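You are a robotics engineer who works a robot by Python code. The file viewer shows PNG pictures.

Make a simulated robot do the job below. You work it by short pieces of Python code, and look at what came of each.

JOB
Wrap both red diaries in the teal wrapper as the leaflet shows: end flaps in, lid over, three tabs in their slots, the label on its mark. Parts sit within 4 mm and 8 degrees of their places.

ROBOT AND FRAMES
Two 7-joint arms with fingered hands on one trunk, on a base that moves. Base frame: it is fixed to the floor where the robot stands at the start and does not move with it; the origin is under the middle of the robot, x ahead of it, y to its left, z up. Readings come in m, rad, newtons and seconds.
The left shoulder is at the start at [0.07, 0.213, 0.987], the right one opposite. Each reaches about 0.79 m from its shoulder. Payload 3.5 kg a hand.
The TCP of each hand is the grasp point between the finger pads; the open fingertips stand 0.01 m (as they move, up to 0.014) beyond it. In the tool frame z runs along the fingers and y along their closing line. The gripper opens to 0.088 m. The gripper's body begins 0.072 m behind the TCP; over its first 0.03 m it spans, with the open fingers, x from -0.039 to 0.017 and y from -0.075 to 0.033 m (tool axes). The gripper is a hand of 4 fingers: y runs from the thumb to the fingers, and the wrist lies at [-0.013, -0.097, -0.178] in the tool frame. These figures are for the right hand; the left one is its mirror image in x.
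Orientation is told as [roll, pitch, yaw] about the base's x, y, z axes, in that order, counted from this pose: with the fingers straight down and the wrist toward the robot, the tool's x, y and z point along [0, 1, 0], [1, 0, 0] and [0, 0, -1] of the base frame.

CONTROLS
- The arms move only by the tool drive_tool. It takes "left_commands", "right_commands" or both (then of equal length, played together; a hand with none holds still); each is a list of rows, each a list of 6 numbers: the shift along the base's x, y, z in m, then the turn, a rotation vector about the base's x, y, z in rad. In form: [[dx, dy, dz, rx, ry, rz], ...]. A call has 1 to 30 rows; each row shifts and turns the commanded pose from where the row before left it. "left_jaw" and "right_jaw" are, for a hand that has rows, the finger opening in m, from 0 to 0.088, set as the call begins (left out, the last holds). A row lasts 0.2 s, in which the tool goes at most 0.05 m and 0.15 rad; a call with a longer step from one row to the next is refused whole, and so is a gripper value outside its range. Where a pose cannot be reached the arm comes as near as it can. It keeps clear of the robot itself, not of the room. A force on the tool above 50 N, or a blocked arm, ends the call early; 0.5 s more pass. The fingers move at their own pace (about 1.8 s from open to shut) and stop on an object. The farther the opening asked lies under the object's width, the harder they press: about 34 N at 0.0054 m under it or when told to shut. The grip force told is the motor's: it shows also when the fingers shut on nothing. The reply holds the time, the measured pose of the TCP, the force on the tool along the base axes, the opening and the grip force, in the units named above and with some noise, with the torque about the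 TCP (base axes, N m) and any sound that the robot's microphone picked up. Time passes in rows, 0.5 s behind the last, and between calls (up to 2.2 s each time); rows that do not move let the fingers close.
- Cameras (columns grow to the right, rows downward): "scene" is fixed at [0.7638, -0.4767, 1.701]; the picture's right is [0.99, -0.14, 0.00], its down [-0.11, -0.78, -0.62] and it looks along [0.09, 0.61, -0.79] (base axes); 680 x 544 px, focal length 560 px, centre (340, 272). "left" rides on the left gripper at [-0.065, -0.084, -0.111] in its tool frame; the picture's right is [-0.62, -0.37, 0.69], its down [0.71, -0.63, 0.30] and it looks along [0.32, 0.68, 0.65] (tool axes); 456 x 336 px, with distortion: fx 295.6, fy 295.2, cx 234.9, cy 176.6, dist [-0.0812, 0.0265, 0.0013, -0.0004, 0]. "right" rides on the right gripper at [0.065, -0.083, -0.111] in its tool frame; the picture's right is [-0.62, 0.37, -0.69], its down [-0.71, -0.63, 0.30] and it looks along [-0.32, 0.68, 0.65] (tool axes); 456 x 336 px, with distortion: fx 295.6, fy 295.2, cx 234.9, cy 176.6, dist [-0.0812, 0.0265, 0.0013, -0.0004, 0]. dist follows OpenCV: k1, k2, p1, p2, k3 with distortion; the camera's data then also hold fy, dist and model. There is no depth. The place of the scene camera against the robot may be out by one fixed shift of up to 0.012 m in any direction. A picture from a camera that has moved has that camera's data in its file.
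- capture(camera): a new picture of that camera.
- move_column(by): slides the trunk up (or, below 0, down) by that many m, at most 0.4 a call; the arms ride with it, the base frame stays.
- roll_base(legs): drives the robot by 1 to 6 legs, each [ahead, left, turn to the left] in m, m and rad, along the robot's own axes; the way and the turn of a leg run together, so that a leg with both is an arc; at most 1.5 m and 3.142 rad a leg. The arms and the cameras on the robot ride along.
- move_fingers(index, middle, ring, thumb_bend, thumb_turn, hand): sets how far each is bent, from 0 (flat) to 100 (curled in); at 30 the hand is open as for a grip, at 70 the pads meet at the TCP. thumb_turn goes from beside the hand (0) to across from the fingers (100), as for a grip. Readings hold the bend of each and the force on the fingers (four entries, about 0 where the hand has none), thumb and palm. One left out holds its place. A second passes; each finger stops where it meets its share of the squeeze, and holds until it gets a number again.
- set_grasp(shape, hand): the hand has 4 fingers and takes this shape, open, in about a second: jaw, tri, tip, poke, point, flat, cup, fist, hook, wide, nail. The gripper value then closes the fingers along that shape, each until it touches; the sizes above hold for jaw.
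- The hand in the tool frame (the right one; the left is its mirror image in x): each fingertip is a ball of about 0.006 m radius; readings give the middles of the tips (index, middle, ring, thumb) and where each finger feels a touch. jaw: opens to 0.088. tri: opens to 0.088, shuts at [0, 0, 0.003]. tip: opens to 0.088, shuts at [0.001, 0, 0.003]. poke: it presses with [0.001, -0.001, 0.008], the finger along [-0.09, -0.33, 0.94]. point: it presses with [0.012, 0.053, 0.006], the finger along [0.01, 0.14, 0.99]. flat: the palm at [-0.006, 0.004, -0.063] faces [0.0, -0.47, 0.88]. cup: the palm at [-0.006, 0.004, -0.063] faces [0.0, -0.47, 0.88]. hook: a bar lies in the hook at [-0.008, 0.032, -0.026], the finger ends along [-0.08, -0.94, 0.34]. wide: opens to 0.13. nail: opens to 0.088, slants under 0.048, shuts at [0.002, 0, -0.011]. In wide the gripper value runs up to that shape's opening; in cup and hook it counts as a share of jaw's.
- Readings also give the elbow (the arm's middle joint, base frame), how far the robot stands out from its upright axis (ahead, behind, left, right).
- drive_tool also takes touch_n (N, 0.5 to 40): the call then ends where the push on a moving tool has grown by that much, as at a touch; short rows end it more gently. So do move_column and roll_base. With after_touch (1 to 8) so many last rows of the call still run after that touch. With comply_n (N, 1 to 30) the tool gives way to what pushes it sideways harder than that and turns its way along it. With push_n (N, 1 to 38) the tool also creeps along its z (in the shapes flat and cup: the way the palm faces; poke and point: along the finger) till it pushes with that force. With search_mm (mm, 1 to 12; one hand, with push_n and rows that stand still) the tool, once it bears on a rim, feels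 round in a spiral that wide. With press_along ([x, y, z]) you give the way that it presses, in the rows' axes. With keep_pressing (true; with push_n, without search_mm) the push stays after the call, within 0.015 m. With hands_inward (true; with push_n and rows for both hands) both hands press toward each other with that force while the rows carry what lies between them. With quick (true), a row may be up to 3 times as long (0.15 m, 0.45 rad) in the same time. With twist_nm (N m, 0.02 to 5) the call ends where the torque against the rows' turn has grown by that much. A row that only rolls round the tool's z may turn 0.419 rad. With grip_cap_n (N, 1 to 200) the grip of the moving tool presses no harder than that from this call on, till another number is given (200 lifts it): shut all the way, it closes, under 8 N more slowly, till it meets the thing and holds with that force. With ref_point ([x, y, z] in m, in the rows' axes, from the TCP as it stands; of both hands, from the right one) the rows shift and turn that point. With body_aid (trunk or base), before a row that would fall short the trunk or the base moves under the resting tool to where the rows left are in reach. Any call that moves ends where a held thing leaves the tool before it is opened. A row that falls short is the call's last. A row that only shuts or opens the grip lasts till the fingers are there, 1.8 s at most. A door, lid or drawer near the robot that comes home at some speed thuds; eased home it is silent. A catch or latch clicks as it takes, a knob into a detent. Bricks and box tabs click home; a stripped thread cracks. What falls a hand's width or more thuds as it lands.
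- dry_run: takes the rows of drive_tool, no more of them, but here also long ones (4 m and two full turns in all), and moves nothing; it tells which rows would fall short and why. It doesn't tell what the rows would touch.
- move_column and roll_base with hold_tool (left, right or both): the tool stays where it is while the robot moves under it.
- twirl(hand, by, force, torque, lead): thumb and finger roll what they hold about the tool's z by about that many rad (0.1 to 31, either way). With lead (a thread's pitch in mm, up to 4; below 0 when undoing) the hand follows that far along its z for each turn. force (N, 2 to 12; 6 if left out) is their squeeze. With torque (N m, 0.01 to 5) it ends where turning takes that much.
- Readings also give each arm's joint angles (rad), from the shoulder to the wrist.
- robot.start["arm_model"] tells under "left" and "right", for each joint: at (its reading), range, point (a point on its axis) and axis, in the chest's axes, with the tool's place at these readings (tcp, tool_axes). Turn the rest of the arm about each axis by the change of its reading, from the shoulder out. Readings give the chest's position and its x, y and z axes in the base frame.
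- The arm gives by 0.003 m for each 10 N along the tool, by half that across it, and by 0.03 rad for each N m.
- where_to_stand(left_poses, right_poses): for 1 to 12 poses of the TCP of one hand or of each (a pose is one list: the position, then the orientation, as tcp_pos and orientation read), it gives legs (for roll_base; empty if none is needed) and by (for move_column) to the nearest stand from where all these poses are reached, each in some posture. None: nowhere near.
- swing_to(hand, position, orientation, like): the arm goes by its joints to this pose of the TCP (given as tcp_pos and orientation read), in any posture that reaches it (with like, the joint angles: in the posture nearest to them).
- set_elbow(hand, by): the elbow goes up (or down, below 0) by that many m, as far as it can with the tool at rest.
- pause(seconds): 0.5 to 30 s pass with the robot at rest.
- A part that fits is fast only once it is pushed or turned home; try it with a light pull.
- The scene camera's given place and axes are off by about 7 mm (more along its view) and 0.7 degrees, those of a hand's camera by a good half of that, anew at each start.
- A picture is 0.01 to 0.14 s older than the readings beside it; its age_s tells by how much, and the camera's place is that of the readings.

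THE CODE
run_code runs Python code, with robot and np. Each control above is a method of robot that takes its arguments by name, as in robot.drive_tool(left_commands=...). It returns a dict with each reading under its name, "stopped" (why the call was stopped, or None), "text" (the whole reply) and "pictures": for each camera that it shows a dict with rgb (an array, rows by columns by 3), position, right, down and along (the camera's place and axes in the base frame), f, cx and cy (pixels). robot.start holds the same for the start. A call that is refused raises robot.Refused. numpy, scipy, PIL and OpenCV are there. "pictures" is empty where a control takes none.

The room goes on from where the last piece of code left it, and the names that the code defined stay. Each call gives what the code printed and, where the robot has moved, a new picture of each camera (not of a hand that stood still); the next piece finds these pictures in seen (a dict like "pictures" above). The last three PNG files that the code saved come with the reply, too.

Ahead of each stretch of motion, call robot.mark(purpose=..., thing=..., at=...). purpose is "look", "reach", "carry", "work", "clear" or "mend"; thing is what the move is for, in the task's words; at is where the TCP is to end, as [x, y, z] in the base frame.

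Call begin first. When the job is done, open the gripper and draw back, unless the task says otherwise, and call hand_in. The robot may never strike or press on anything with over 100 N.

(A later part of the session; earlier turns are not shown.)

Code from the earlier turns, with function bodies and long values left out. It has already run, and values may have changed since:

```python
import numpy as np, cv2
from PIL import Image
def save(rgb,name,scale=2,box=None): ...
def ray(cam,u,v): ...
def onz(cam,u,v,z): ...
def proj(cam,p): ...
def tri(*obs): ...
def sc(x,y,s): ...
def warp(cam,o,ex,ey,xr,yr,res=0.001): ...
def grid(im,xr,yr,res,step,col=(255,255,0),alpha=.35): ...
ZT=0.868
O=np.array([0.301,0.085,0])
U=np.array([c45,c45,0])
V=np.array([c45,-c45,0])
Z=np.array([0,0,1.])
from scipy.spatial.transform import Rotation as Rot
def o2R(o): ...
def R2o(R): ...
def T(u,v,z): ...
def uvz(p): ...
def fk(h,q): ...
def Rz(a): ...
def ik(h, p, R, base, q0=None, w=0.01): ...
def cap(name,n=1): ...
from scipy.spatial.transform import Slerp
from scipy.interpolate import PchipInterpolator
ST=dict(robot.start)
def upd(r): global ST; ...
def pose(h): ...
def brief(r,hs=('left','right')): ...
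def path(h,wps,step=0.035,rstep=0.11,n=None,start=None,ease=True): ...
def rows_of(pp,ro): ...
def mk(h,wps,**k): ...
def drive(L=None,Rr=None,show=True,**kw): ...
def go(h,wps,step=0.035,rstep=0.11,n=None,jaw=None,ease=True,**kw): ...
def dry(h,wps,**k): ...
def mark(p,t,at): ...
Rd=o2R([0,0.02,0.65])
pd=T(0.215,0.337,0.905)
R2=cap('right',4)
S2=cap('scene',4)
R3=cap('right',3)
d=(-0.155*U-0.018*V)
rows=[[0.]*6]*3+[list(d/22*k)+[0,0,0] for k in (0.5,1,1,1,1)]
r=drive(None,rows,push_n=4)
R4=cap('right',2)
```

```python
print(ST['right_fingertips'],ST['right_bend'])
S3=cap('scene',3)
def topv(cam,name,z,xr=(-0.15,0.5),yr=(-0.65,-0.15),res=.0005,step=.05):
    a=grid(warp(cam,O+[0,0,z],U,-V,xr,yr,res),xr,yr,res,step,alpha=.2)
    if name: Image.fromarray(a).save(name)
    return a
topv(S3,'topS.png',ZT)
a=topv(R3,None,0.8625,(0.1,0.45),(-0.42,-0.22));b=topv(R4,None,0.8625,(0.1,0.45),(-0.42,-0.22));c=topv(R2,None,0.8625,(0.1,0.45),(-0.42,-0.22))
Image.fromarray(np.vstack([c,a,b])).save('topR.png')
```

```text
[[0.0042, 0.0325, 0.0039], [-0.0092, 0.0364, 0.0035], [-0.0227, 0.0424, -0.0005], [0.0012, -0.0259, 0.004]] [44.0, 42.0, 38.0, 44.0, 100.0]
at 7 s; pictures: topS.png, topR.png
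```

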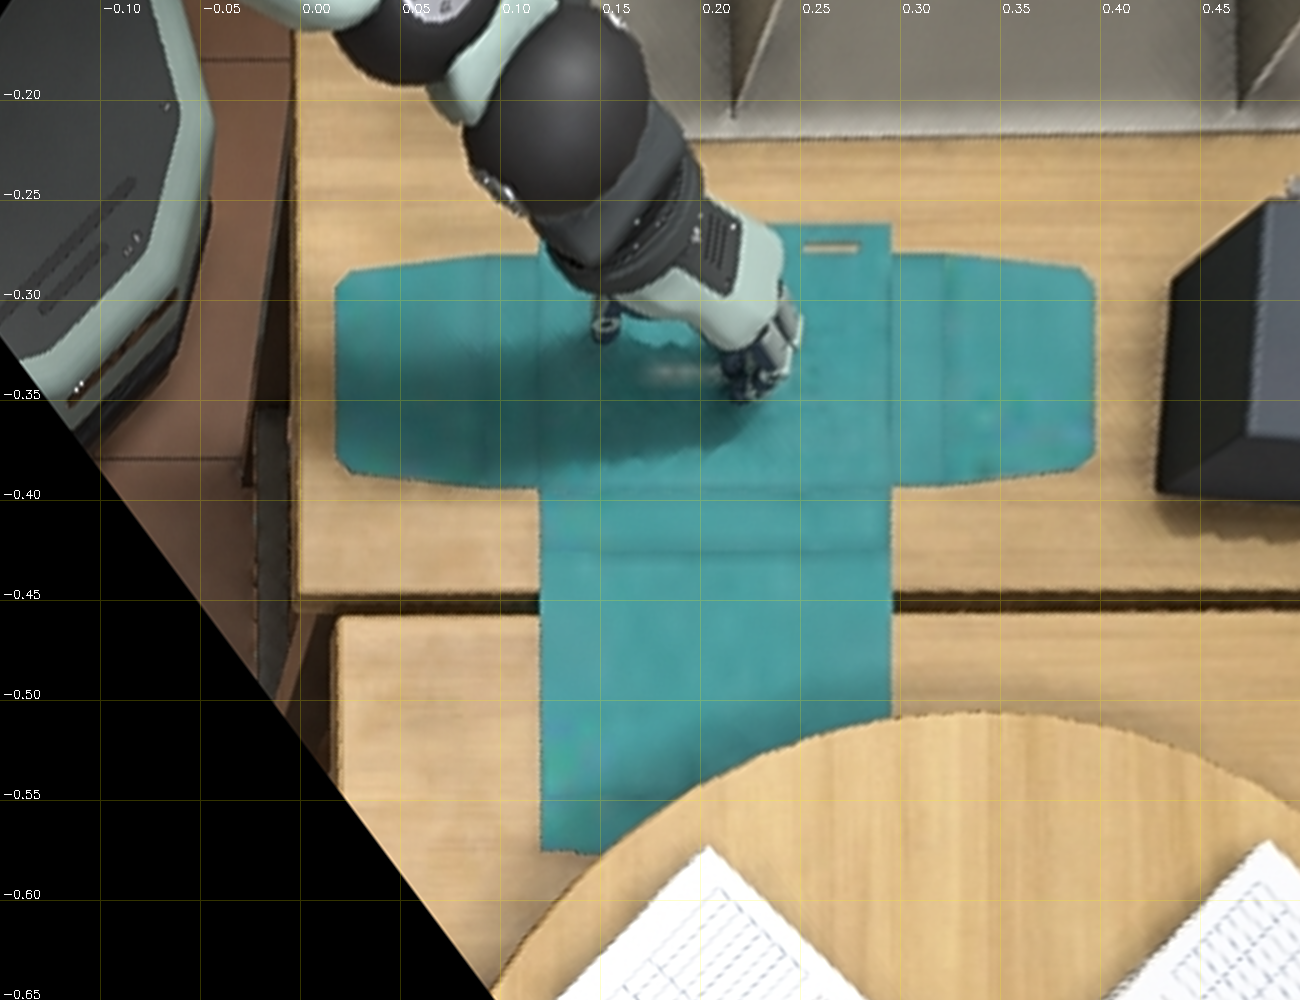

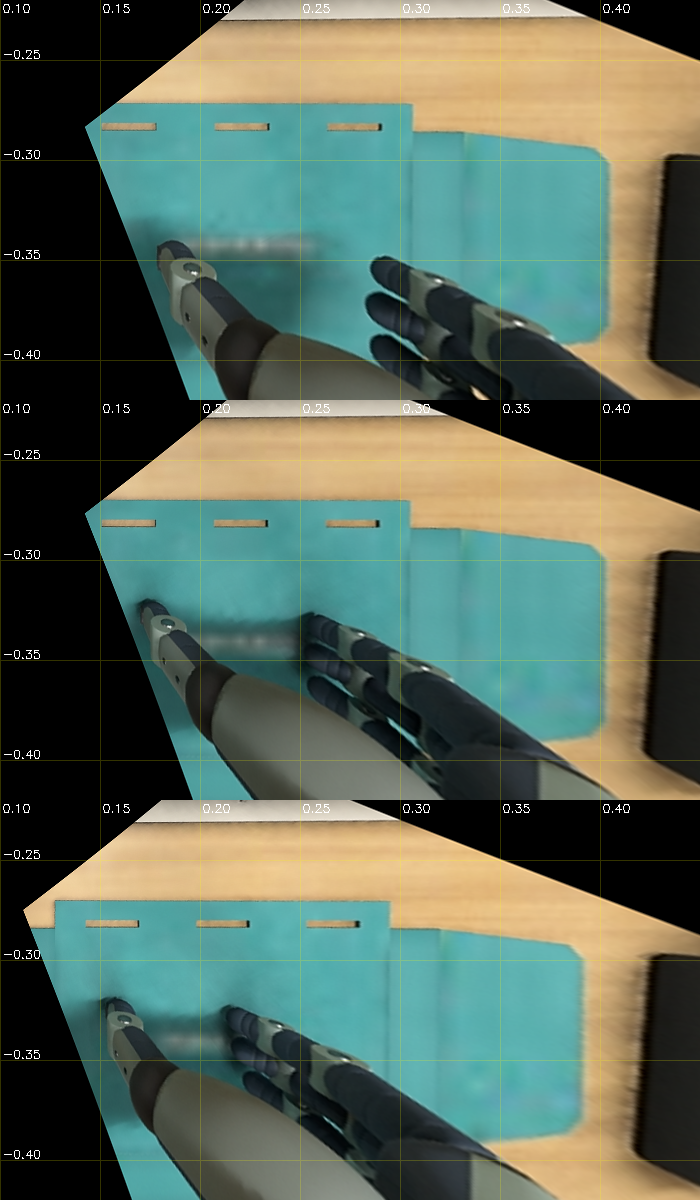

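```python
mark('mend','teal wrapper',T(0.186,0.333,0.855))
p,R=pose('right')
go('right',[(p+[0,0,0.005],R)],n=1,show=False)
r=upd(robot.set_grasp(shape='flat',hand='right'));brief(r,['right']);print(r['right_fingertips'],r['right_bend'])
def tips(h):
    p,R=pose(h);return p+np.array(ST[h+'_fingertips'])@R.T
print(uvz(tips('right')))
```

```text
t 9.0 stopped: None
  right uvz [0.1849 0.3331 0.8737] ori [0.0, 0.006, 0.649] F [-0.4, 0.7, -0.3] T [0.05, 0.02, 0.0] w 0.0806 gf 0.0 ff [0.1, 0.0, 0.0, 0.0, 0.1, 0.1] q [2.142, -0.003, 0.552, 0.993, 0.218, -0.595, -0.649]
[[0.0083, 0.0792, -0.0188], [-0.0092, 0.0852, -0.0107], [-0.0261, 0.0767, -0.0147], [0.0401, 0.0435, -0.0371]] [2.0, 4.0, 6.0, 33.0, 19.0]
[[0.2646 0.3357 0.892 ]
 [0.2681 0.3538 0.8839]
 [0.2574 0.3694 0.8879]
 [0.2337 0.2993 0.9105]]
at 9 s; pictures: scene, right
```

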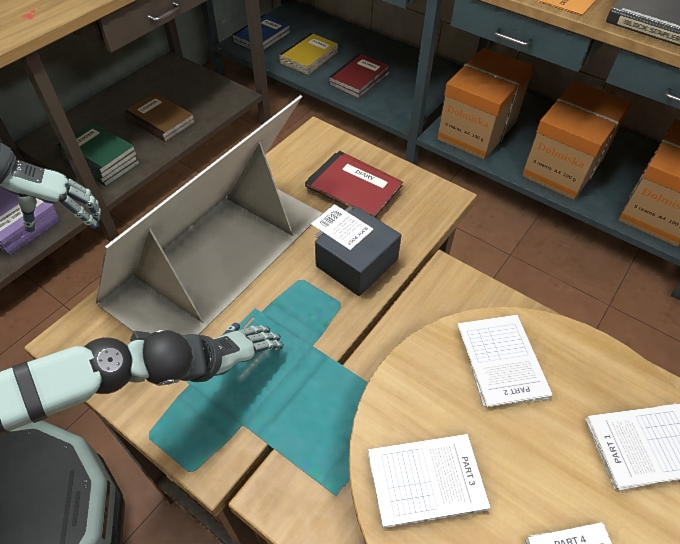

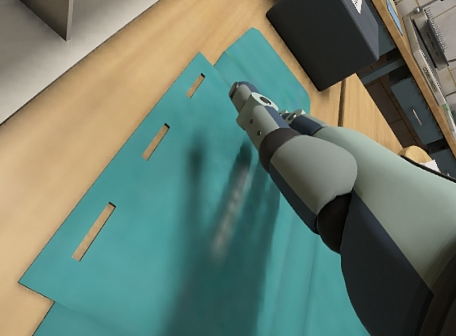

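```python
mark('work','teal wrapper',T(0.04,0.315,0.857))
p,R=pose('right')
r=go('right',[(p+[0,0,-0.024],R)],step=0.005,ease=False,touch_n=2.5)
print(uvz(tips('right')))
d=(-0.146*U-0.017*V)
rows=[[0.]*6]*2+[list(d/16*k)+[0,0,0] for k in (0.5,1,1,1,1,1)]
r=drive(None,rows,push_n=4,press_along=[0,0,-1])
print(uvz(tips('right')),ST['right_bend'])
S3=cap('scene',2);topv(S3,'topS.png',ZT)
```

```text
t 10.5 stopped: None
  right uvz [0.1859 0.3334 0.8489] ori [0.0, 0.002, 0.649] F [0.1, 0.2, 1.2] T [0.06, -0.17, -0.02] w 0.0004 gf 0.1 ff [0.1, 1.8, 0.0, 0.0, 0.0, 0.0] q [2.107, 0.002, 0.545, 1.018, 0.201, -0.539, -0.654]
  > right joints allow a turn about the tool's z of: [0.873, -0.524]
[[0.2675 0.3349 0.8699]
 [0.2744 0.3545 0.8658]
 [0.2635 0.3711 0.8688]
 [0.2369 0.3064 0.888 ]]
t 12.6 stopped: None
  right uvz [0.1346 0.3283 0.8456] ori [0.0, -0.004, 0.651] F [1.2, 0.8, 3.0] T [0.18, -0.2, 0.03] w 0.0004 gf 0.0 ff [0.2, 2.9, 0.2, 0.0, 0.0, 0.0] q [2.243, 0.134, 0.532, 1.347, 0.183, -0.382, -0.668]
  > right joints allow a turn about the tool's z of: [1.222, -1.047]
[[0.216  0.3296 0.8671]
 [0.2244 0.3493 0.8644]
 [0.2127 0.3658 0.8669]
 [0.1853 0.3012 0.885 ]] [0.0, 0.0, 0.0, 32.0, 0.0]
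at 13 s; pictures: scene, right, topS.png
```

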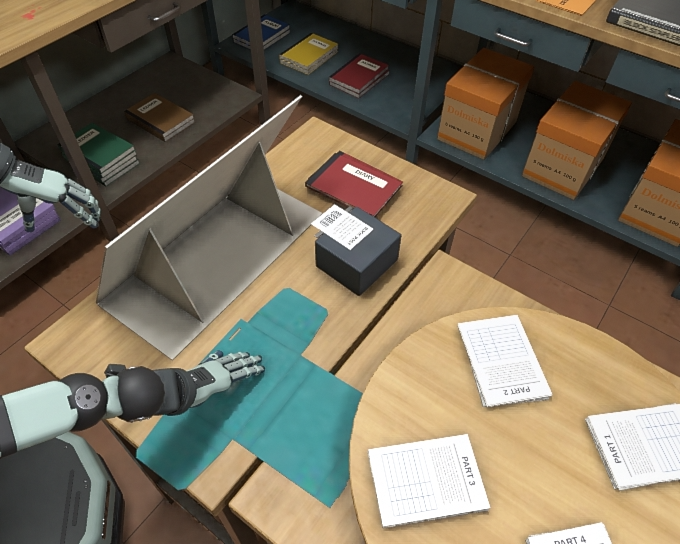

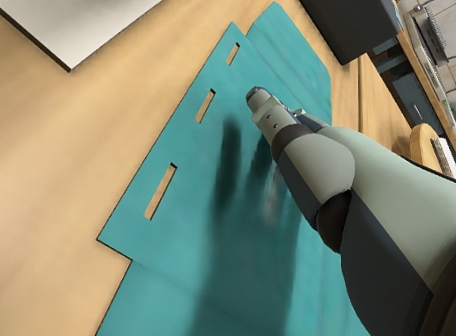

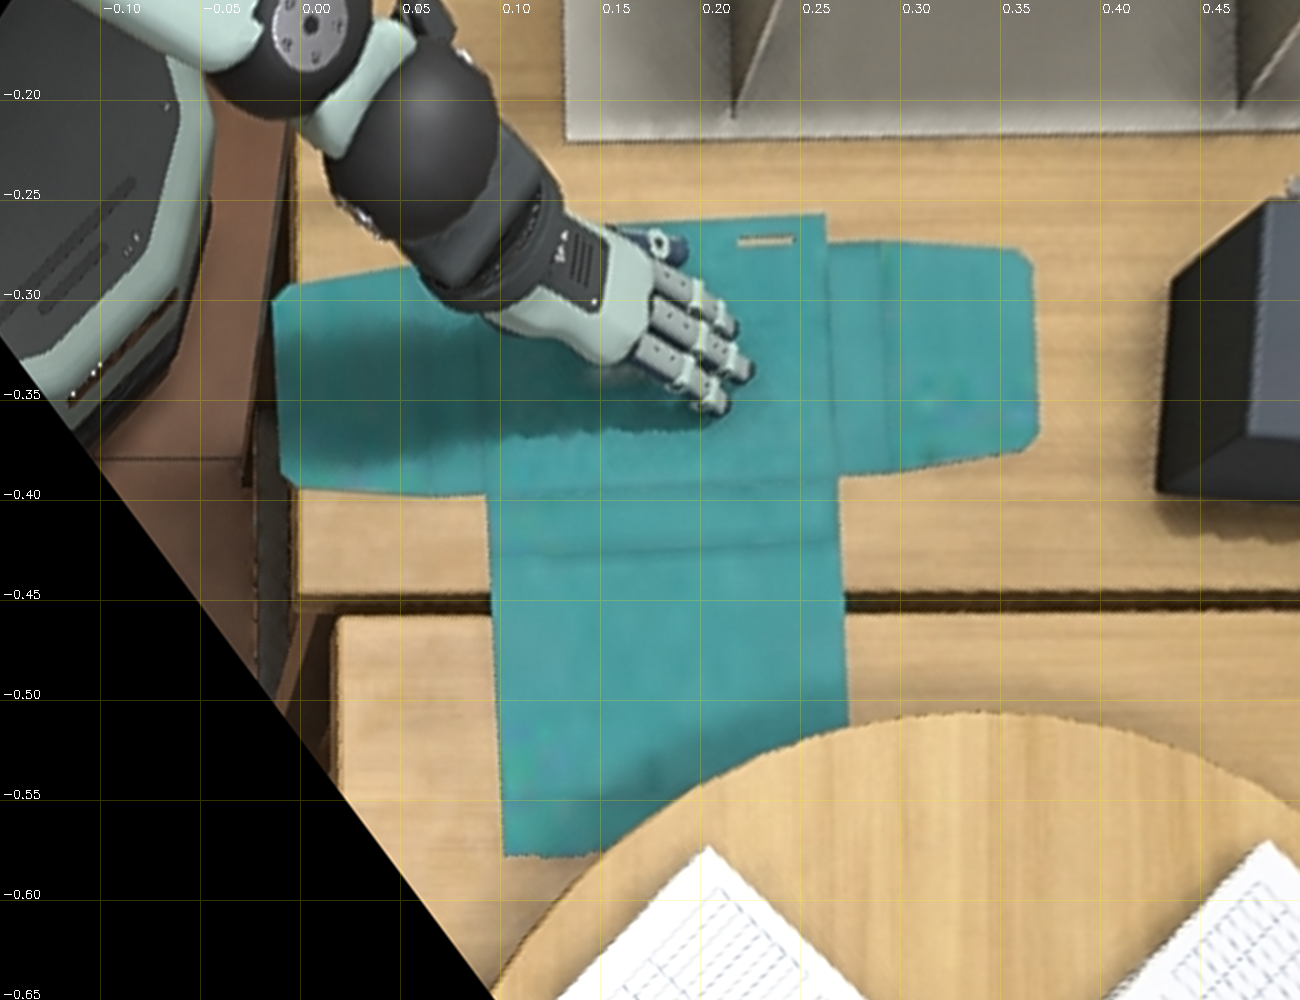

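```python
d=(-0.07*U-0.010*V)
rows=[[0.]*6]*3+[list(d/9*k)+[0,0,-0.006*k] for k in (0.5,1,1,1,1,1,1,1,1,.5)]
r=drive(None,rows,push_n=8,press_along=[0,0,-1])
print(uvz(tips('right')),ST['right_bend'])
S3=cap('scene',2);topv(S3,'topS.png',ZT)
```

```text
t 15.7 stopped: None
  right uvz [0.0677 0.3193 0.8465] ori [0.0, -0.027, 0.603] F [1.4, 1.8, 8.8] T [0.37, -0.64, 0.06] w 0.0807 gf 0.1 ff [0.1, 9.1, 0.0, 0.0, 0.0, 0.1] q [2.407, 0.29, 0.483, 1.71, 0.185, -0.194, -0.66]
  > right joints allow a turn about the tool's z of: [1.571, -1.745]
[[0.1468 0.3234 0.869 ]
 [0.1537 0.3437 0.8654]
 [0.142  0.3606 0.8679]
 [0.1204 0.2942 0.886 ]] [2.0, 0.0, 1.0, 32.0, 0.0]
at 16 s; pictures: scene, right, topS.png
```

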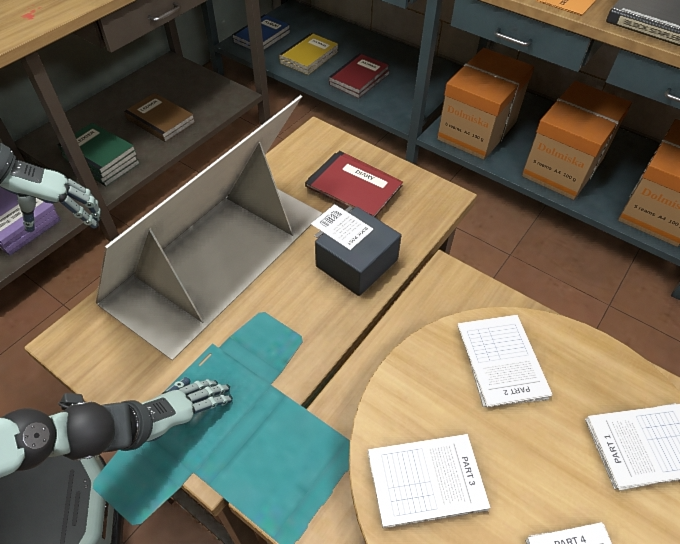

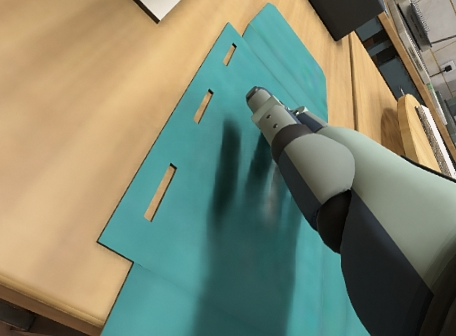

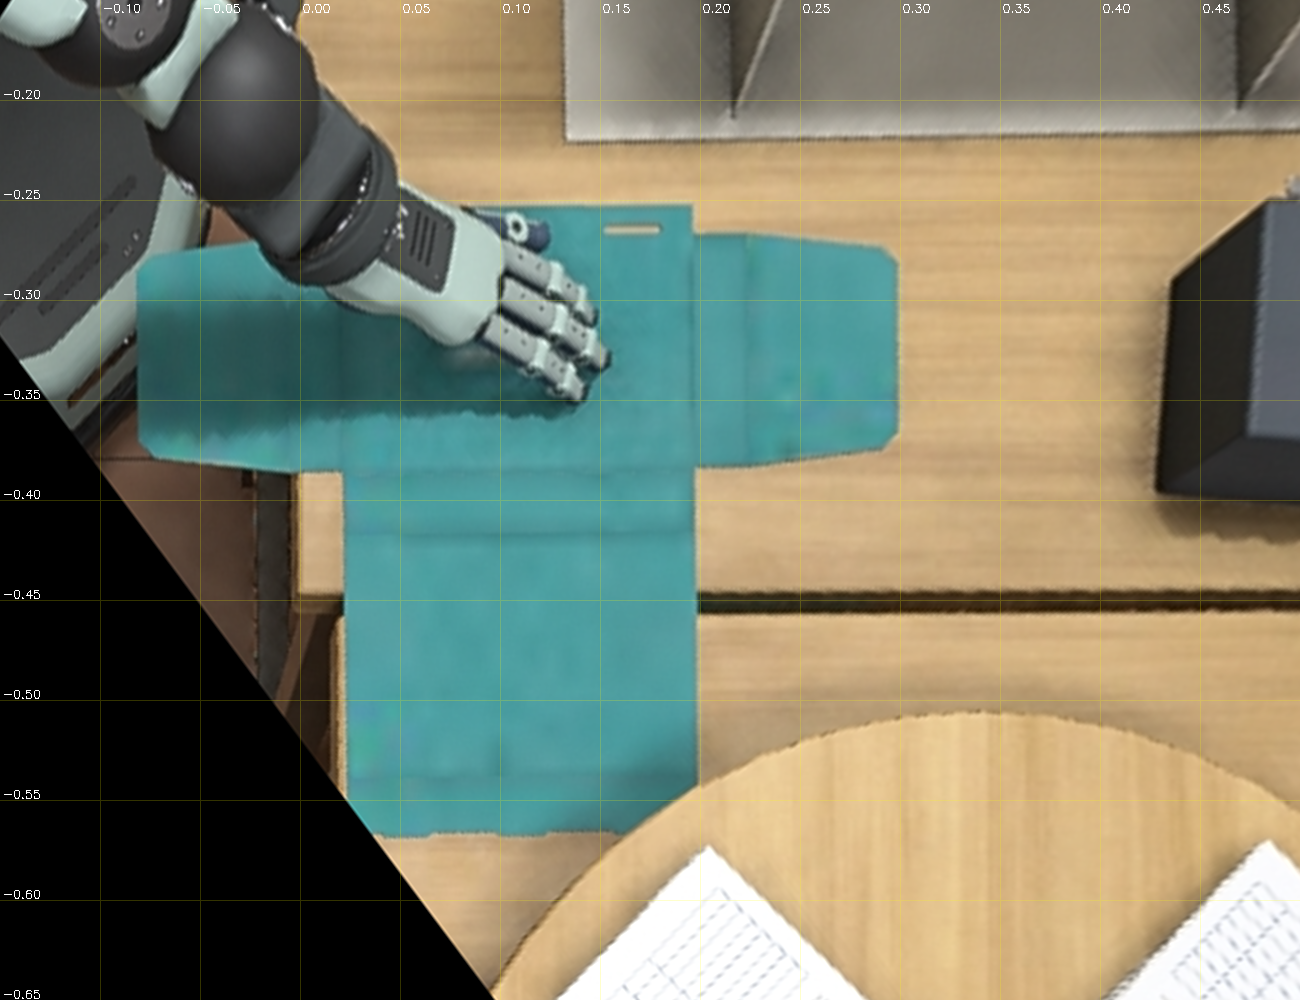

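```python
d=(-0.047*U-0.004*V)
rows=[[0.]*6]*1+[list(d/6*k)+[0,0,0] for k in (0.5,1,1,1,1,1,.5)]
r=drive(None,rows,push_n=8,press_along=[0,0,-1])
p,R=pose('right')
mark('clear','teal wrapper',p+[0,0,0.05])
r=go('right',[(p+[0,0,0.05],R)],step=0.02)
S3=cap('scene',3);topv(S3,'topS.png',ZT)
R5=cap('right',3)
```

```text
t 17.8 stopped: None
  right uvz [0.0203 0.3149 0.8471] ori [0.0, -0.027, 0.603] F [2.8, 1.7, 9.1] T [0.33, -0.6, 0.06] w 0.0807 gf 0.0 ff [0.0, 8.4, 0.0, 0.0, 0.0, 0.1] q [2.513, 0.391, 0.424, 1.89, 0.182, -0.14, -0.703]
  > right joints allow a turn about the tool's z of: [1.92, -3.665]
t 18.9 stopped: None
  right uvz [0.0172 0.3152 0.891 ] ori [0.003, 0.004, 0.598] F [0.4, -0.4, -0.3] T [0.0, 0.0, 0.01] w 0.0807 gf 0.1 ff [0.1, 0.1, 0.0, 0.0, 0.0, 0.0] q [2.609, 0.375, 0.438, 1.845, 0.227, -0.297, -0.665]
  > right joints allow a turn about the tool's z of: [1.745, -2.269]
at 19 s; pictures: scene, right, topS.png
```

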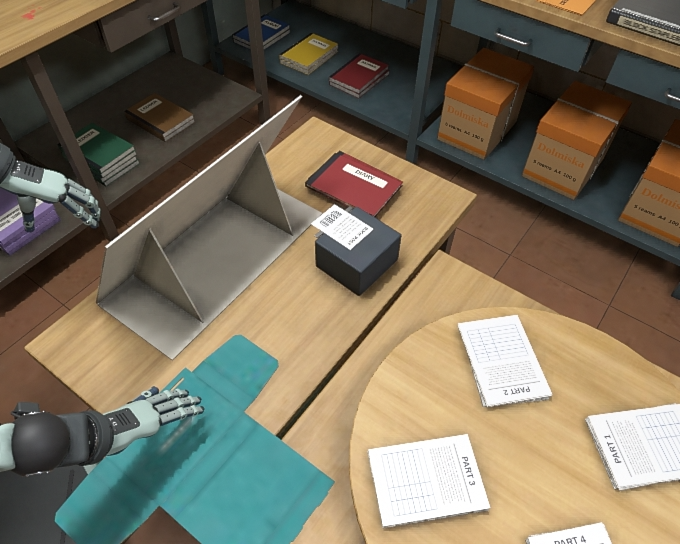

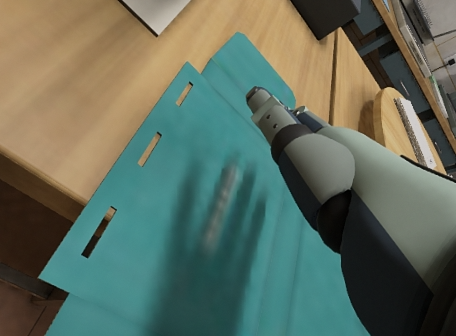

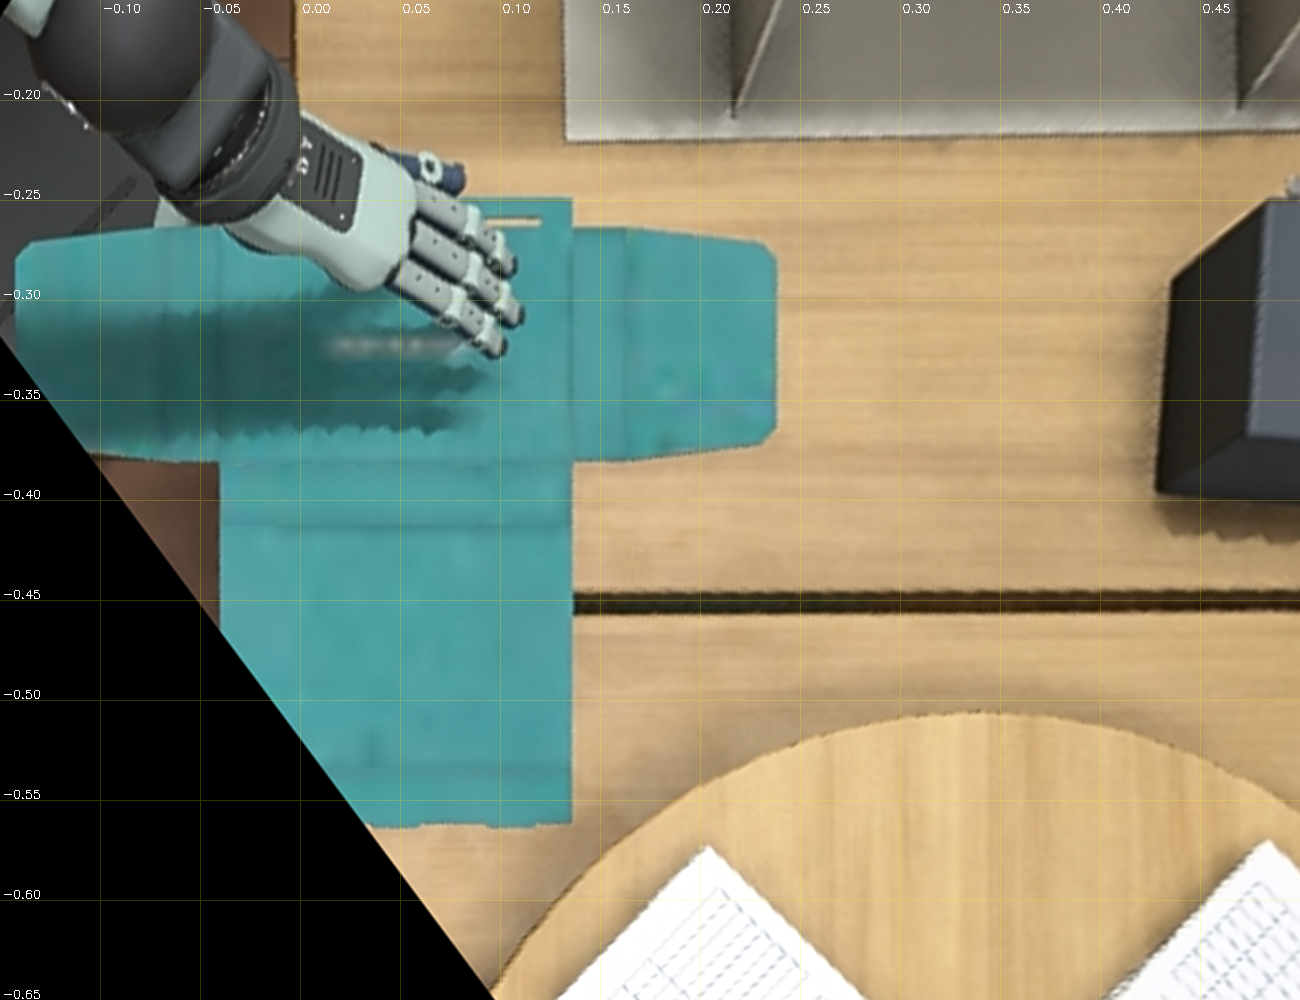

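```python
def Rax(y,z):
    z=np.array(z,float);z/=np.linalg.norm(z);y=np.array(y,float);y=y-z*(y@z);y/=np.linalg.norm(y)
    return np.stack([np.cross(y,z),y,z],1)
def stand(u,v,hd,cz): p=T(u,v,0);return (p[0],p[1],np.radians(hd),cz)
t10=np.radians(8)
Rpick=Rax(-U,-Z*np.cos(t10)+V*np.sin(t10));Rplace=Rax(V,-Z*np.cos(t10)+U*np.sin(t10))
qL=np.array(ST['left_joint angles'])
for cz in (0.986,1.08,1.18):
  for (u,v,hd) in [(0.5,-0.34,-45),(0.6,-0.34,-45),(0.7,-0.34,-45),(0.7,-0.34,-60)]:
    q,e,er,pts=ik('left',T(0.64,0.235,0.868),Rpick,stand(u,v,hd,cz),qL)
    print(cz,u,v,hd,q.round(2),round(e,4),round(er,3),'elb',uvz(pts[3]).round(2),'j5',uvz(pts[4]).round(2))
  for (u,v,hd) in [(-0.42,0.3,45),(-0.42,0.2,45),(-0.36,0.05,25),(-0.3,-0.15,0)]:
    q,e,er,pts=ik('left',T(0.048,0.325,0.868),Rplace,stand(u,v,hd,cz),qL)
    print('  place',cz,u,v,hd,q.round(2),round(e,4),round(er,3),'elb',uvz(pts[3]).round(2),'j5',uvz(pts[4]).round(2),'j6',uvz(pts[5]).round(2))
```

```text
0.986 0.5 -0.34 -45 [ 2.21  0.47  0.67  1.32  0.25 -0.91 -1.78] 0.0 0.0 elb [ 0.83 -0.04  1.13] j5 [0.75 0.16 1.08]
0.986 0.6 -0.34 -45 [ 2.16  0.29  0.78  1.29  0.24 -0.8  -1.62] 0.0 0.0 elb [ 0.88 -0.02  1.13] j5 [0.76 0.17 1.08]
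0.986 0.7 -0.34 -45 [ 2.1   0.05  0.84  1.12  0.22 -0.78 -1.47] 0.0 0.0 elb [ 0.91 -0.01  1.12] j5 [0.77 0.17 1.08]
0.986 0.7 -0.34 -60 [ 2.24  0.45  0.78  1.48  0.35 -0.6  -1.52] 0.0 0.0 elb [0.93 0.03 1.14] j5 [0.77 0.18 1.09]
  place 0.986 -0.42 0.3 45 [ 2.27  0.34  0.96  1.76  0.36 -0.47 -1.45] 0.0 0.0 elb [-0.12  0.01  1.16] j5 [-0.    0.19  1.09] j6 [0.04 0.23 1.05]
  place 0.986 -0.42 0.2 45 [ 2.22  0.05  1.01  1.54  0.32 -0.46 -1.3 ] 0.0 0.0 elb [-0.11 -0.    1.15] j5 [-0.    0.18  1.09] j6 [0.04 0.23 1.05]
  place 0.986 -0.36 0.05 25 [ 2.27  0.03  1.02  1.62  0.44 -0.25 -0.98] 0.0 0.0 elb [-0.01 -0.03  1.17] j5 [0.01 0.18 1.09] j6 [0.04 0.23 1.05]
  place 0.986 -0.3 -0.15 0 [ 2.21 -0.11  0.89  1.26  0.55 -0.3  -0.77] 0.0 0.0 elb [ 0.03 -0.04  1.14] j5 [0.01 0.17 1.09] j6 [0.04 0.23 1.05]
1.08 0.5 -0.34 -45 [ 2.03  0.48  0.65  1.34  0.18 -0.75 -1.85] 0.0 0.0 elb [ 0.83 -0.02  1.18] j5 [0.76 0.17 1.09]
1.08 0.6 -0.34 -45 [ 1.99  0.29  0.75  1.31  0.18 -0.65 -1.69] 0.0 0.0 elb [0.88 0.   1.18] j5 [0.77 0.17 1.09]
1.08 0.7 -0.34 -45 [ 1.93  0.04  0.79  1.14  0.17 -0.63 -1.54] 0.0 0.0 elb [0.9  0.01 1.17] j5 [0.77 0.17 1.09]
1.08 0.7 -0.34 -60 [ 2.05  0.45  0.74  1.5   0.25 -0.43 -1.58] 0.0 0.0 elb [0.93 0.05 1.19] j5 [0.78 0.19 1.09]
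  place 1.08 -0.42 0.3 45 [ 2.08  0.31  0.88  1.78  0.28 -0.28 -1.55] 0.0 0.0 elb [-0.09  0.02  1.2 ] j5 [0.01 0.19 1.1 ] j6 [0.04 0.23 1.05]
  place 1.08 -0.42 0.2 45 [ 2.04  0.01  0.92  1.56  0.25 -0.28 -1.37] 0.0 0.0 elb [-0.08  0.01  1.2 ] j5 [0.01 0.18 1.1 ] j6 [0.04 0.23 1.05]
  place 1.08 -0.36 0.05 25 [ 2.09 -0.01  0.93  1.64  0.37 -0.05 -1.04] 0.0 0.0 elb [ 0.02 -0.01  1.21] j5 [0.02 0.18 1.1 ] j6 [0.04 0.23 1.05]
  place 1.08 -0.3 -0.15 0 [ 2.03 -0.13  0.83  1.28  0.48 -0.11 -0.78] 0.0 0.0 elb [ 0.05 -0.02  1.19] j5 [0.02 0.18 1.1 ] j6 [0.04 0.23 1.05]
1.18 0.5 -0.34 -45 [ 1.8   0.44  0.63  1.24  0.07 -0.66 -1.91] 0.0 0.0 elb [0.82 0.   1.22] j5 [0.76 0.17 1.09]
1.18 0.6 -0.34 -45 [ 1.77  0.24  0.69  1.2   0.08 -0.56 -1.76] 0.0 0.0 elb [0.86 0.02 1.22] j5 [0.77 0.18 1.09]
1.18 0.7 -0.34 -45 [ 1.71 -0.01  0.72  1.02  0.08 -0.54 -1.6 ] 0.0 0.0 elb [0.89 0.02 1.2 ] j5 [0.77 0.18 1.09]
1.18 0.7 -0.34 -60 [ 1.83  0.4   0.68  1.41  0.12 -0.33 -1.65] 0.0 0.0 elb [0.91 0.07 1.23] j5 [0.78 0.19 1.1 ]
  place 1.18 -0.42 0.3 45 [ 1.86  0.24  0.77  1.69  0.16 -0.15 -1.66] 0.0 0.0 elb [-0.07  0.04  1.24] j5 [0.02 0.19 1.1 ] j6 [0.04 0.23 1.05]
  place 1.18 -0.42 0.2 45 [ 1.82 -0.06  0.8   1.47  0.15 -0.16 -1.47] 0.0 0.0 elb [-0.06  0.03  1.24] j5 [0.02 0.18 1.1 ] j6 [0.04 0.23 1.05]
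  place 1.18 -0.36 0.05 25 [ 1.87 -0.09  0.8   1.55  0.25  0.09 -1.13] 0.0 0.0 elb [0.03 0.01 1.25] j5 [0.03 0.19 1.11] j6 [0.04 0.23 1.05]
  place 1.18 -0.3 -0.15 0 [ 1.8  -0.18  0.73  1.18  0.38  0.02 -0.82] 0.0 0.0 elb [ 0.05 -0.    1.23] j5 [0.03 0.19 1.1 ] j6 [0.04 0.23 1.05]
at 19 s; pictures: none, as the robot has not moved
```

```python
def se2(cur,tgt):
    dx,dy=tgt[0]-cur[0],tgt[1]-cur[1];c,s=np.cos(cur[2]),np.sin(cur[2])
    a,l=c*dx+s*dy,-s*dx+c*dy;th=(tgt[2]-cur[2]+np.pi)%(2*np.pi)-np.pi
    if abs(th)>1e-4:
        M=np.array([[np.sin(th),-(1-np.cos(th))],[1-np.cos(th),np.sin(th)]])/th
        a,l=np.linalg.solve(M,[a,l])
    return [float(a),float(l),float(th)]
def legs(stands):
    cur=ST['robot x, y, heading'];out=[]
    for u,v,hd in stands:
        t=stand(u,v,hd,0)[:3];out.append(se2(cur,t));cur=t
    return out
def roll(stands,**k):
    lg=legs(stands);print(np.round(lg,3));r=upd(robot.roll_base(legs=lg,**k));brief(r)
    b=r['robot x, y, heading'];print('base uv',uvz(np.array([b[0],b[1],0]))[:2],np.degrees(b[2]),r['stands out'],r['chest position']);return r
mark('clear','teal wrapper',[0.36,-0.24,1.0])
r=go('right',[(np.array([0.47,-0.17,0.97]),o2R([0,0,0.3])),(np.array([0.37,-0.24,1.0]),o2R([0,0,0.0]))])
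mark('reach','red diaries',T(0.64,0.235,0.87))
r=upd(robot.move_column(by=0.1));print(r['chest position'],r['stopped'])
r=roll([(-0.2,-0.36,-15),(0.06,-0.42,-45)])
```

```text
t 21.7 stopped: None
  right uvz [-0.1796  0.278   1.0009] ori [-0.004, 0.003, -0.003] F [0.0, 0.0, 0.4] T [-0.02, -0.01, -0.01] w 0.0807 gf 0.1 ff [0.1, 0.0, 0.0, 0.1, 0.0, 0.1] q [2.983, 0.956, 1.073, 2.311, 1.408, -0.41, -0.293]
  > right joints allow a turn about the tool's z of: [0.0, -3.665]
[0.0021, -0.0002, 1.0867] None
[[-0.12   0.187 -0.264]
 [ 0.009  0.27  -0.524]]
t 27.2 stopped: None
  left uvz [0.2642 0.0007 1.126 ] ori [0.0, 0.002, -0.787] F [-0.2, -0.3, 0.3] T [0.0, 0.0, 0.02] w 0.0878 gf 0.1 ff [0.0, 0.0, 0.0, 0.0, 0.0, 0.1] q [2.964, 0.682, 0.923, 2.082, 1.182, -0.422, -0.274]
  right uvz [-0.1703 -0.0511  1.0999] ori [-0.007, 0.004, -0.792] F [0.0, -0.4, 0.1] T [0.0, 0.0, 0.0] w 0.0807 gf 0.1 ff [0.1, 0.1, 0.1, 0.0, 0.0, 0.0] q [2.957, 0.963, 1.108, 2.309, 1.429, -0.407, -0.295]
base uv [ 0.0717 -0.4197] -45.034482697282705 [0.486, 0.265, 0.456, 0.51] [0.0543, 0.4308, 1.0863]
at 27 s; pictures: scene, right, left
```

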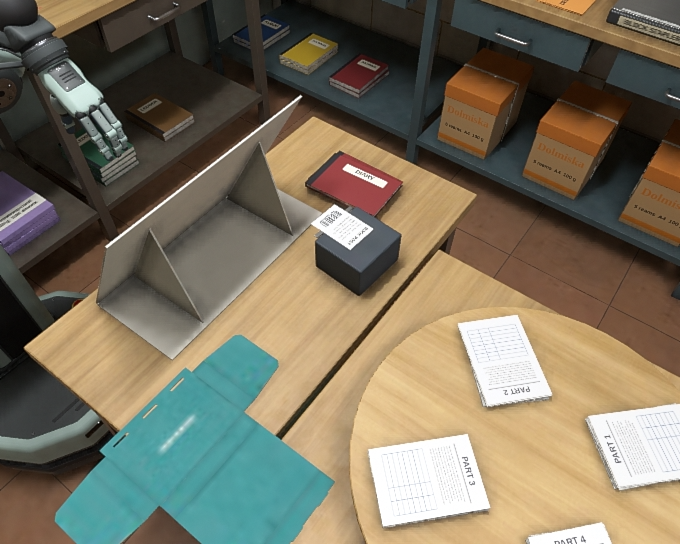

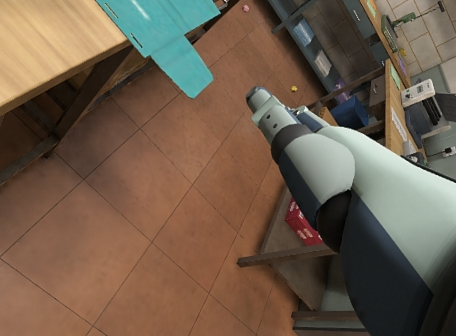

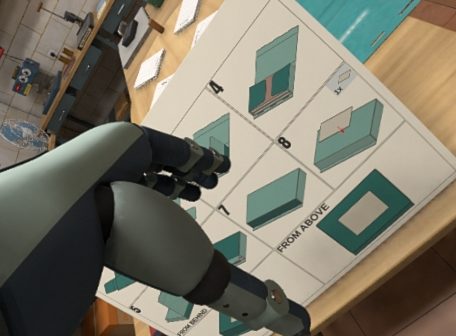

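```python
L1=cap('left',4);R6=cap('right',3);S4=cap('scene',6)
A=T(0.132,0.028,0.862);ex=U;ey=(T(0.132,0.187,1.125)-A);ey/=np.linalg.norm(ey)
def leaf(cam): return warp(cam,A,-ex,ey,(-0.45,0.03),(-0.02,0.33),0.0004)
Image.fromarray(leaf(L1)).save('leaf.png')
xr=(-1.3,0.3);yr=(-1.3,0.3)
Image.fromarray(grid(warp(R6,O,U,-V,xr,yr,.002),xr,yr,.002,.2)).save('floor.png')
r=roll([(0.30,-0.41,-45)])
L2=cap('left',4)
Image.fromarray(leaf(L2)).save('leaf2.png')
```

```text
[[0.01  0.228 0.001]]
t 29.4 stopped: None
  left uvz [0.4922 0.0125 1.1256] ori [0.0, -0.001, -0.784] F [1.1, 0.4, 1.1] T [-0.04, 0.03, -0.02] w 0.0878 gf 0.0 ff [0.0, 0.0, 0.1, 0.0, 0.1, 0.1] q [2.964, 0.682, 0.923, 2.082, 1.182, -0.422, -0.274]
  right uvz [ 0.0569 -0.0406  1.1004] ori [-0.008, 0.002, -0.789] F [0.7, 0.5, -1.0] T [-0.03, 0.0, 0.02] w 0.0807 gf 0.0 ff [0.0, 0.0, 0.0, 0.2, 0.0, 0.0] q [2.958, 0.963, 1.108, 2.309, 1.429, -0.408, -0.295]
base uv [ 0.2975 -0.4133] -45.26366581533504 [0.486, 0.265, 0.456, 0.51] [0.2215, 0.5834, 1.0852]
at 29 s; pictures: scene, right, left, leaf.png, floor.png, leaf2.png
```

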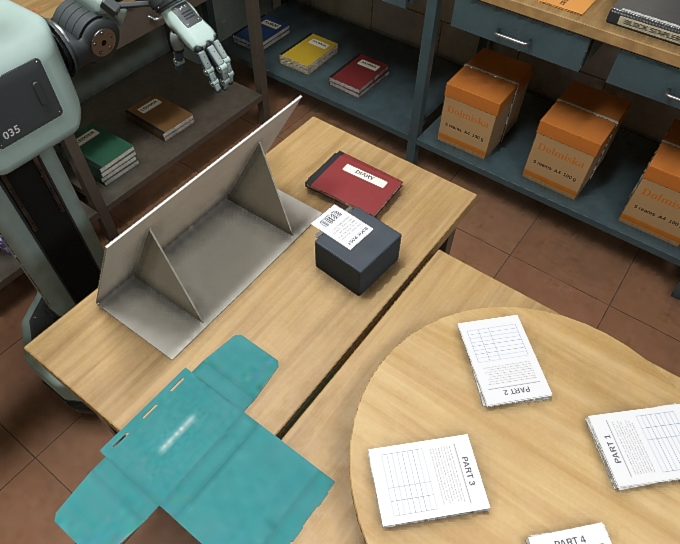

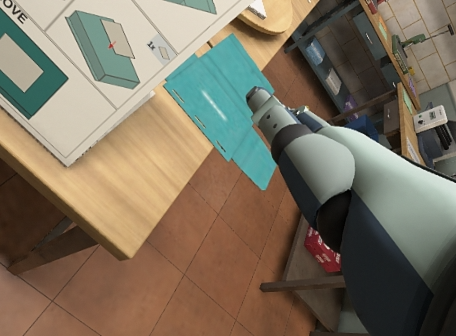

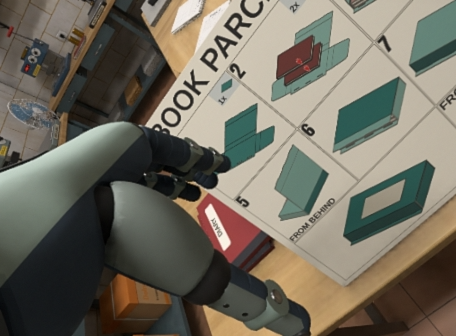

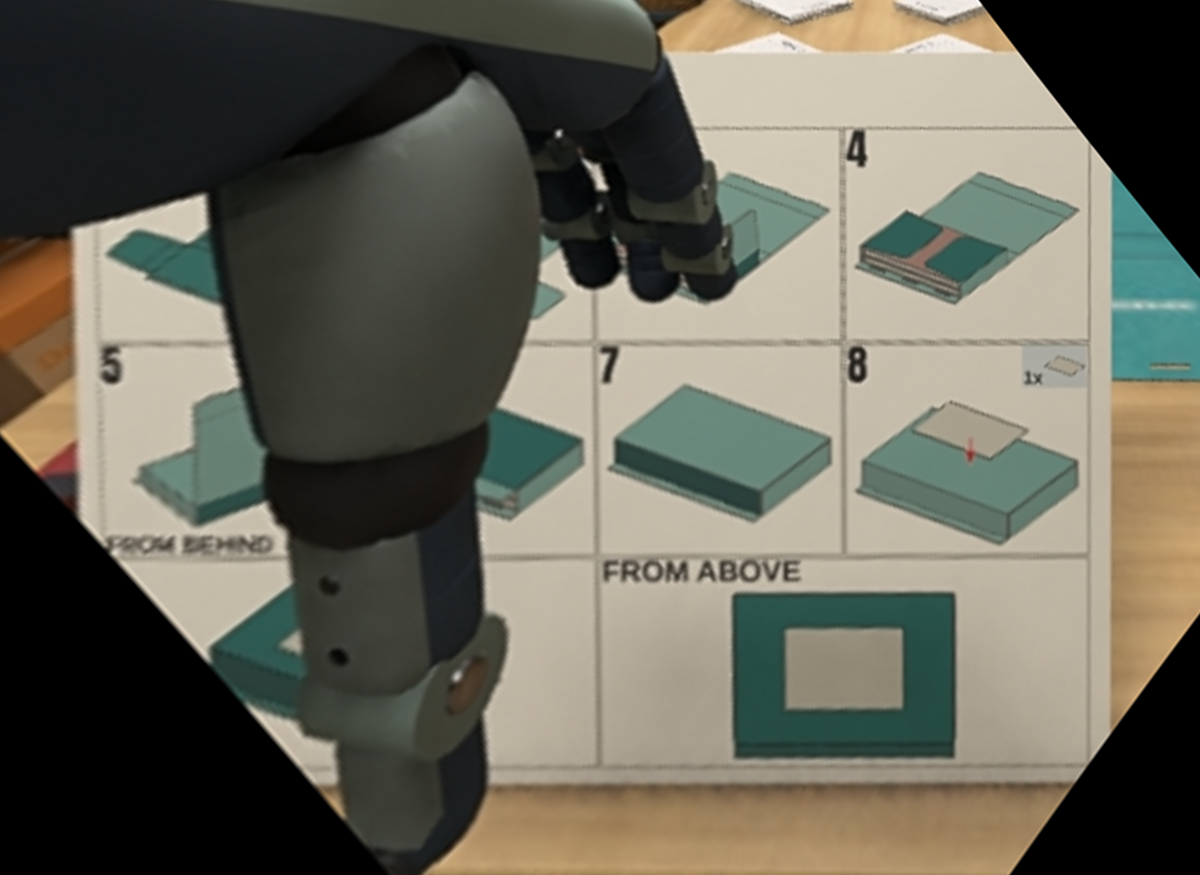

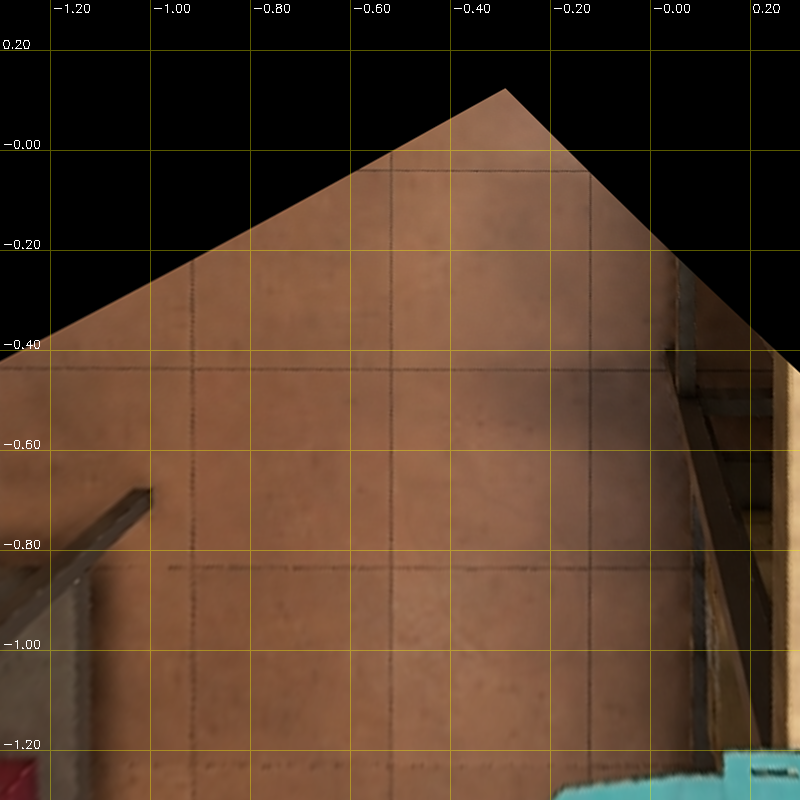

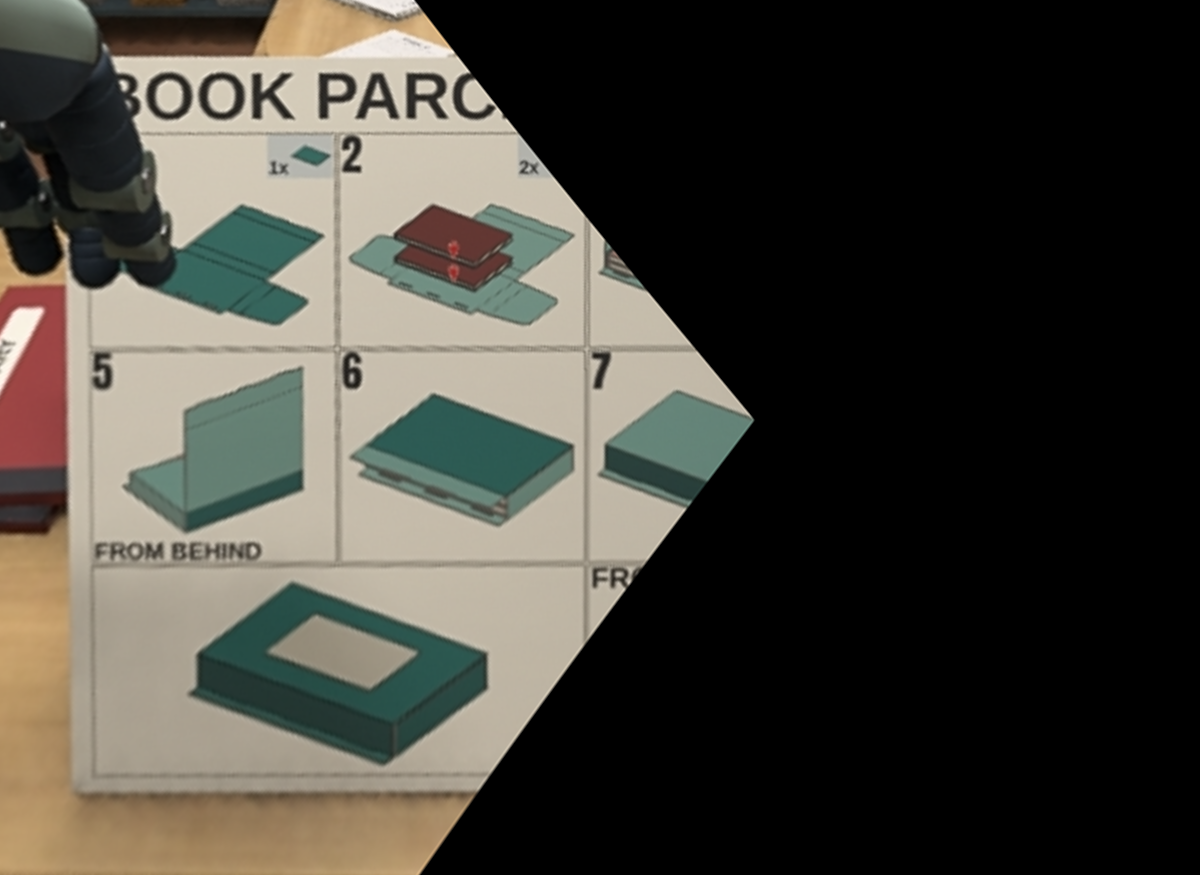

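```python
L2=cap('left',10)
save(L2['rgb'],'a.png',12,(265,5,360,105))
save(L2['rgb'],'b.png',8,(185,170,300,300))
Rplace2=Rax(-V,-Z)
for cz in (1.08,1.18,1.25):
  for (u,v,hd) in [(-0.42,0.45,45),(-0.42,0.6,45),(-0.42,0.6,60),(-0.38,0.7,75),(-0.36,0.75,90)]:
    q,e,er,pts=ik('left',T(0.048,0.325,0.868),Rplace2,stand(u,v,hd,cz),qL)
    print('  place',cz,u,v,hd,q.round(2),round(e,4),round(er,3),'elb',uvz(pts[3]).round(2),'j5',uvz(pts[4]).round(2),'j6',uvz(pts[5]).round(2))
```

```text
place 1.08 -0.42 0.45 45 [ 2.13 -0.18  0.76  1.51  1.45 -0.57  1.3 ] 0.0 0.0 elb [-0.1   0.31  1.22] j5 [-0.    0.47  1.09] j6 [0.04 0.42 1.05]
  place 1.08 -0.42 0.6 45 [ 2.17  0.26  0.69  1.75  1.45 -0.27  1.17] 0.0 0.0 elb [-0.1   0.33  1.23] j5 [0.02 0.47 1.1 ] j6 [0.04 0.42 1.05]
  place 1.08 -0.42 0.6 60 [ 2.07 -0.1   0.76  1.39  1.44 -0.34  0.96] 0.0 0.0 elb [-0.14  0.36  1.2 ] j5 [0.02 0.47 1.09] j6 [0.04 0.42 1.05]
  place 1.08 -0.38 0.7 75 [ 2.05 -0.16  0.76  1.28  1.35 -0.26  0.73] 0.0 0.0 elb [-0.16  0.41  1.19] j5 [0.02 0.47 1.09] j6 [0.04 0.42 1.05]
  place 1.08 -0.36 0.75 90 [ 1.87 -0.38  0.88  0.78  1.42 -0.15  0.32] 0.0001 0.001 elb [-0.19  0.46  1.14] j5 [0.03 0.47 1.1 ] j6 [0.03 0.42 1.05]
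  place 1.18 -0.42 0.45 45 [ 1.83 -0.18  0.76  1.38  1.45 -0.35  1.36] 0.0 0.0 elb [-0.07  0.31  1.23] j5 [0.01 0.47 1.1 ] j6 [0.04 0.42 1.05]
  place 1.18 -0.42 0.6 45 [ 1.9   0.24  0.67  1.65  1.37 -0.09  1.26] 0.0 0.0 elb [-0.07  0.33  1.25] j5 [0.03 0.47 1.1 ] j6 [0.04 0.42 1.05]
  place 1.18 -0.42 0.6 60 [ 1.81 -0.13  0.72  1.28  1.38 -0.18  1.04] 0.0 0.0 elb [-0.12  0.36  1.23] j5 [0.02 0.47 1.1 ] j6 [0.04 0.42 1.05]
  place 1.18 -0.38 0.7 75 [ 1.79 -0.19  0.71  1.17  1.29 -0.1   0.79] 0.0 0.0 elb [-0.14  0.4   1.22] j5 [0.03 0.47 1.1 ] j6 [0.04 0.42 1.05]
  place 1.18 -0.36 0.75 90 [ 1.53 -0.38  1.11  0.51  1.41  0.27  0.16] 0.0001 0.004 elb [-0.18  0.46  1.16] j5 [0.04 0.45 1.11] j6 [0.03 0.42 1.05]
  place 1.25 -0.42 0.45 45 [ 1.62 -0.21  0.72  1.19  1.42 -0.24  1.33] 0.0 0.0 elb [-0.07  0.32  1.24] j5 [0.02 0.47 1.1 ] j6 [0.04 0.42 1.05]
  place 1.25 -0.42 0.6 45 [1.69 0.21 0.67 1.49 1.32 0.01 1.25] 0.0 0.0 elb [-0.06  0.34  1.26] j5 [0.04 0.47 1.1 ] j6 [0.04 0.42 1.05]
  place 1.25 -0.42 0.6 60 [ 1.61 -0.17  0.68  1.1   1.33 -0.09  1.01] 0.0 0.0 elb [-0.11  0.37  1.24] j5 [0.03 0.47 1.1 ] j6 [0.04 0.42 1.05]
  place 1.25 -0.38 0.7 75 [ 1.59 -0.23  0.66  0.97  1.24 -0.03  0.75] 0.0 0.0 elb [-0.14  0.41  1.23] j5 [0.03 0.47 1.1 ] j6 [0.04 0.42 1.05]
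  place 1.25 -0.36 0.75 90 [ 1.27 -0.38  1.6   0.23  1.15  0.83 -0.29] 0.0001 0.002 elb [-0.19  0.47  1.17] j5 [0.02 0.41 1.12] j6 [0.03 0.42 1.05]
at 29 s; pictures: a.png, b.png
```

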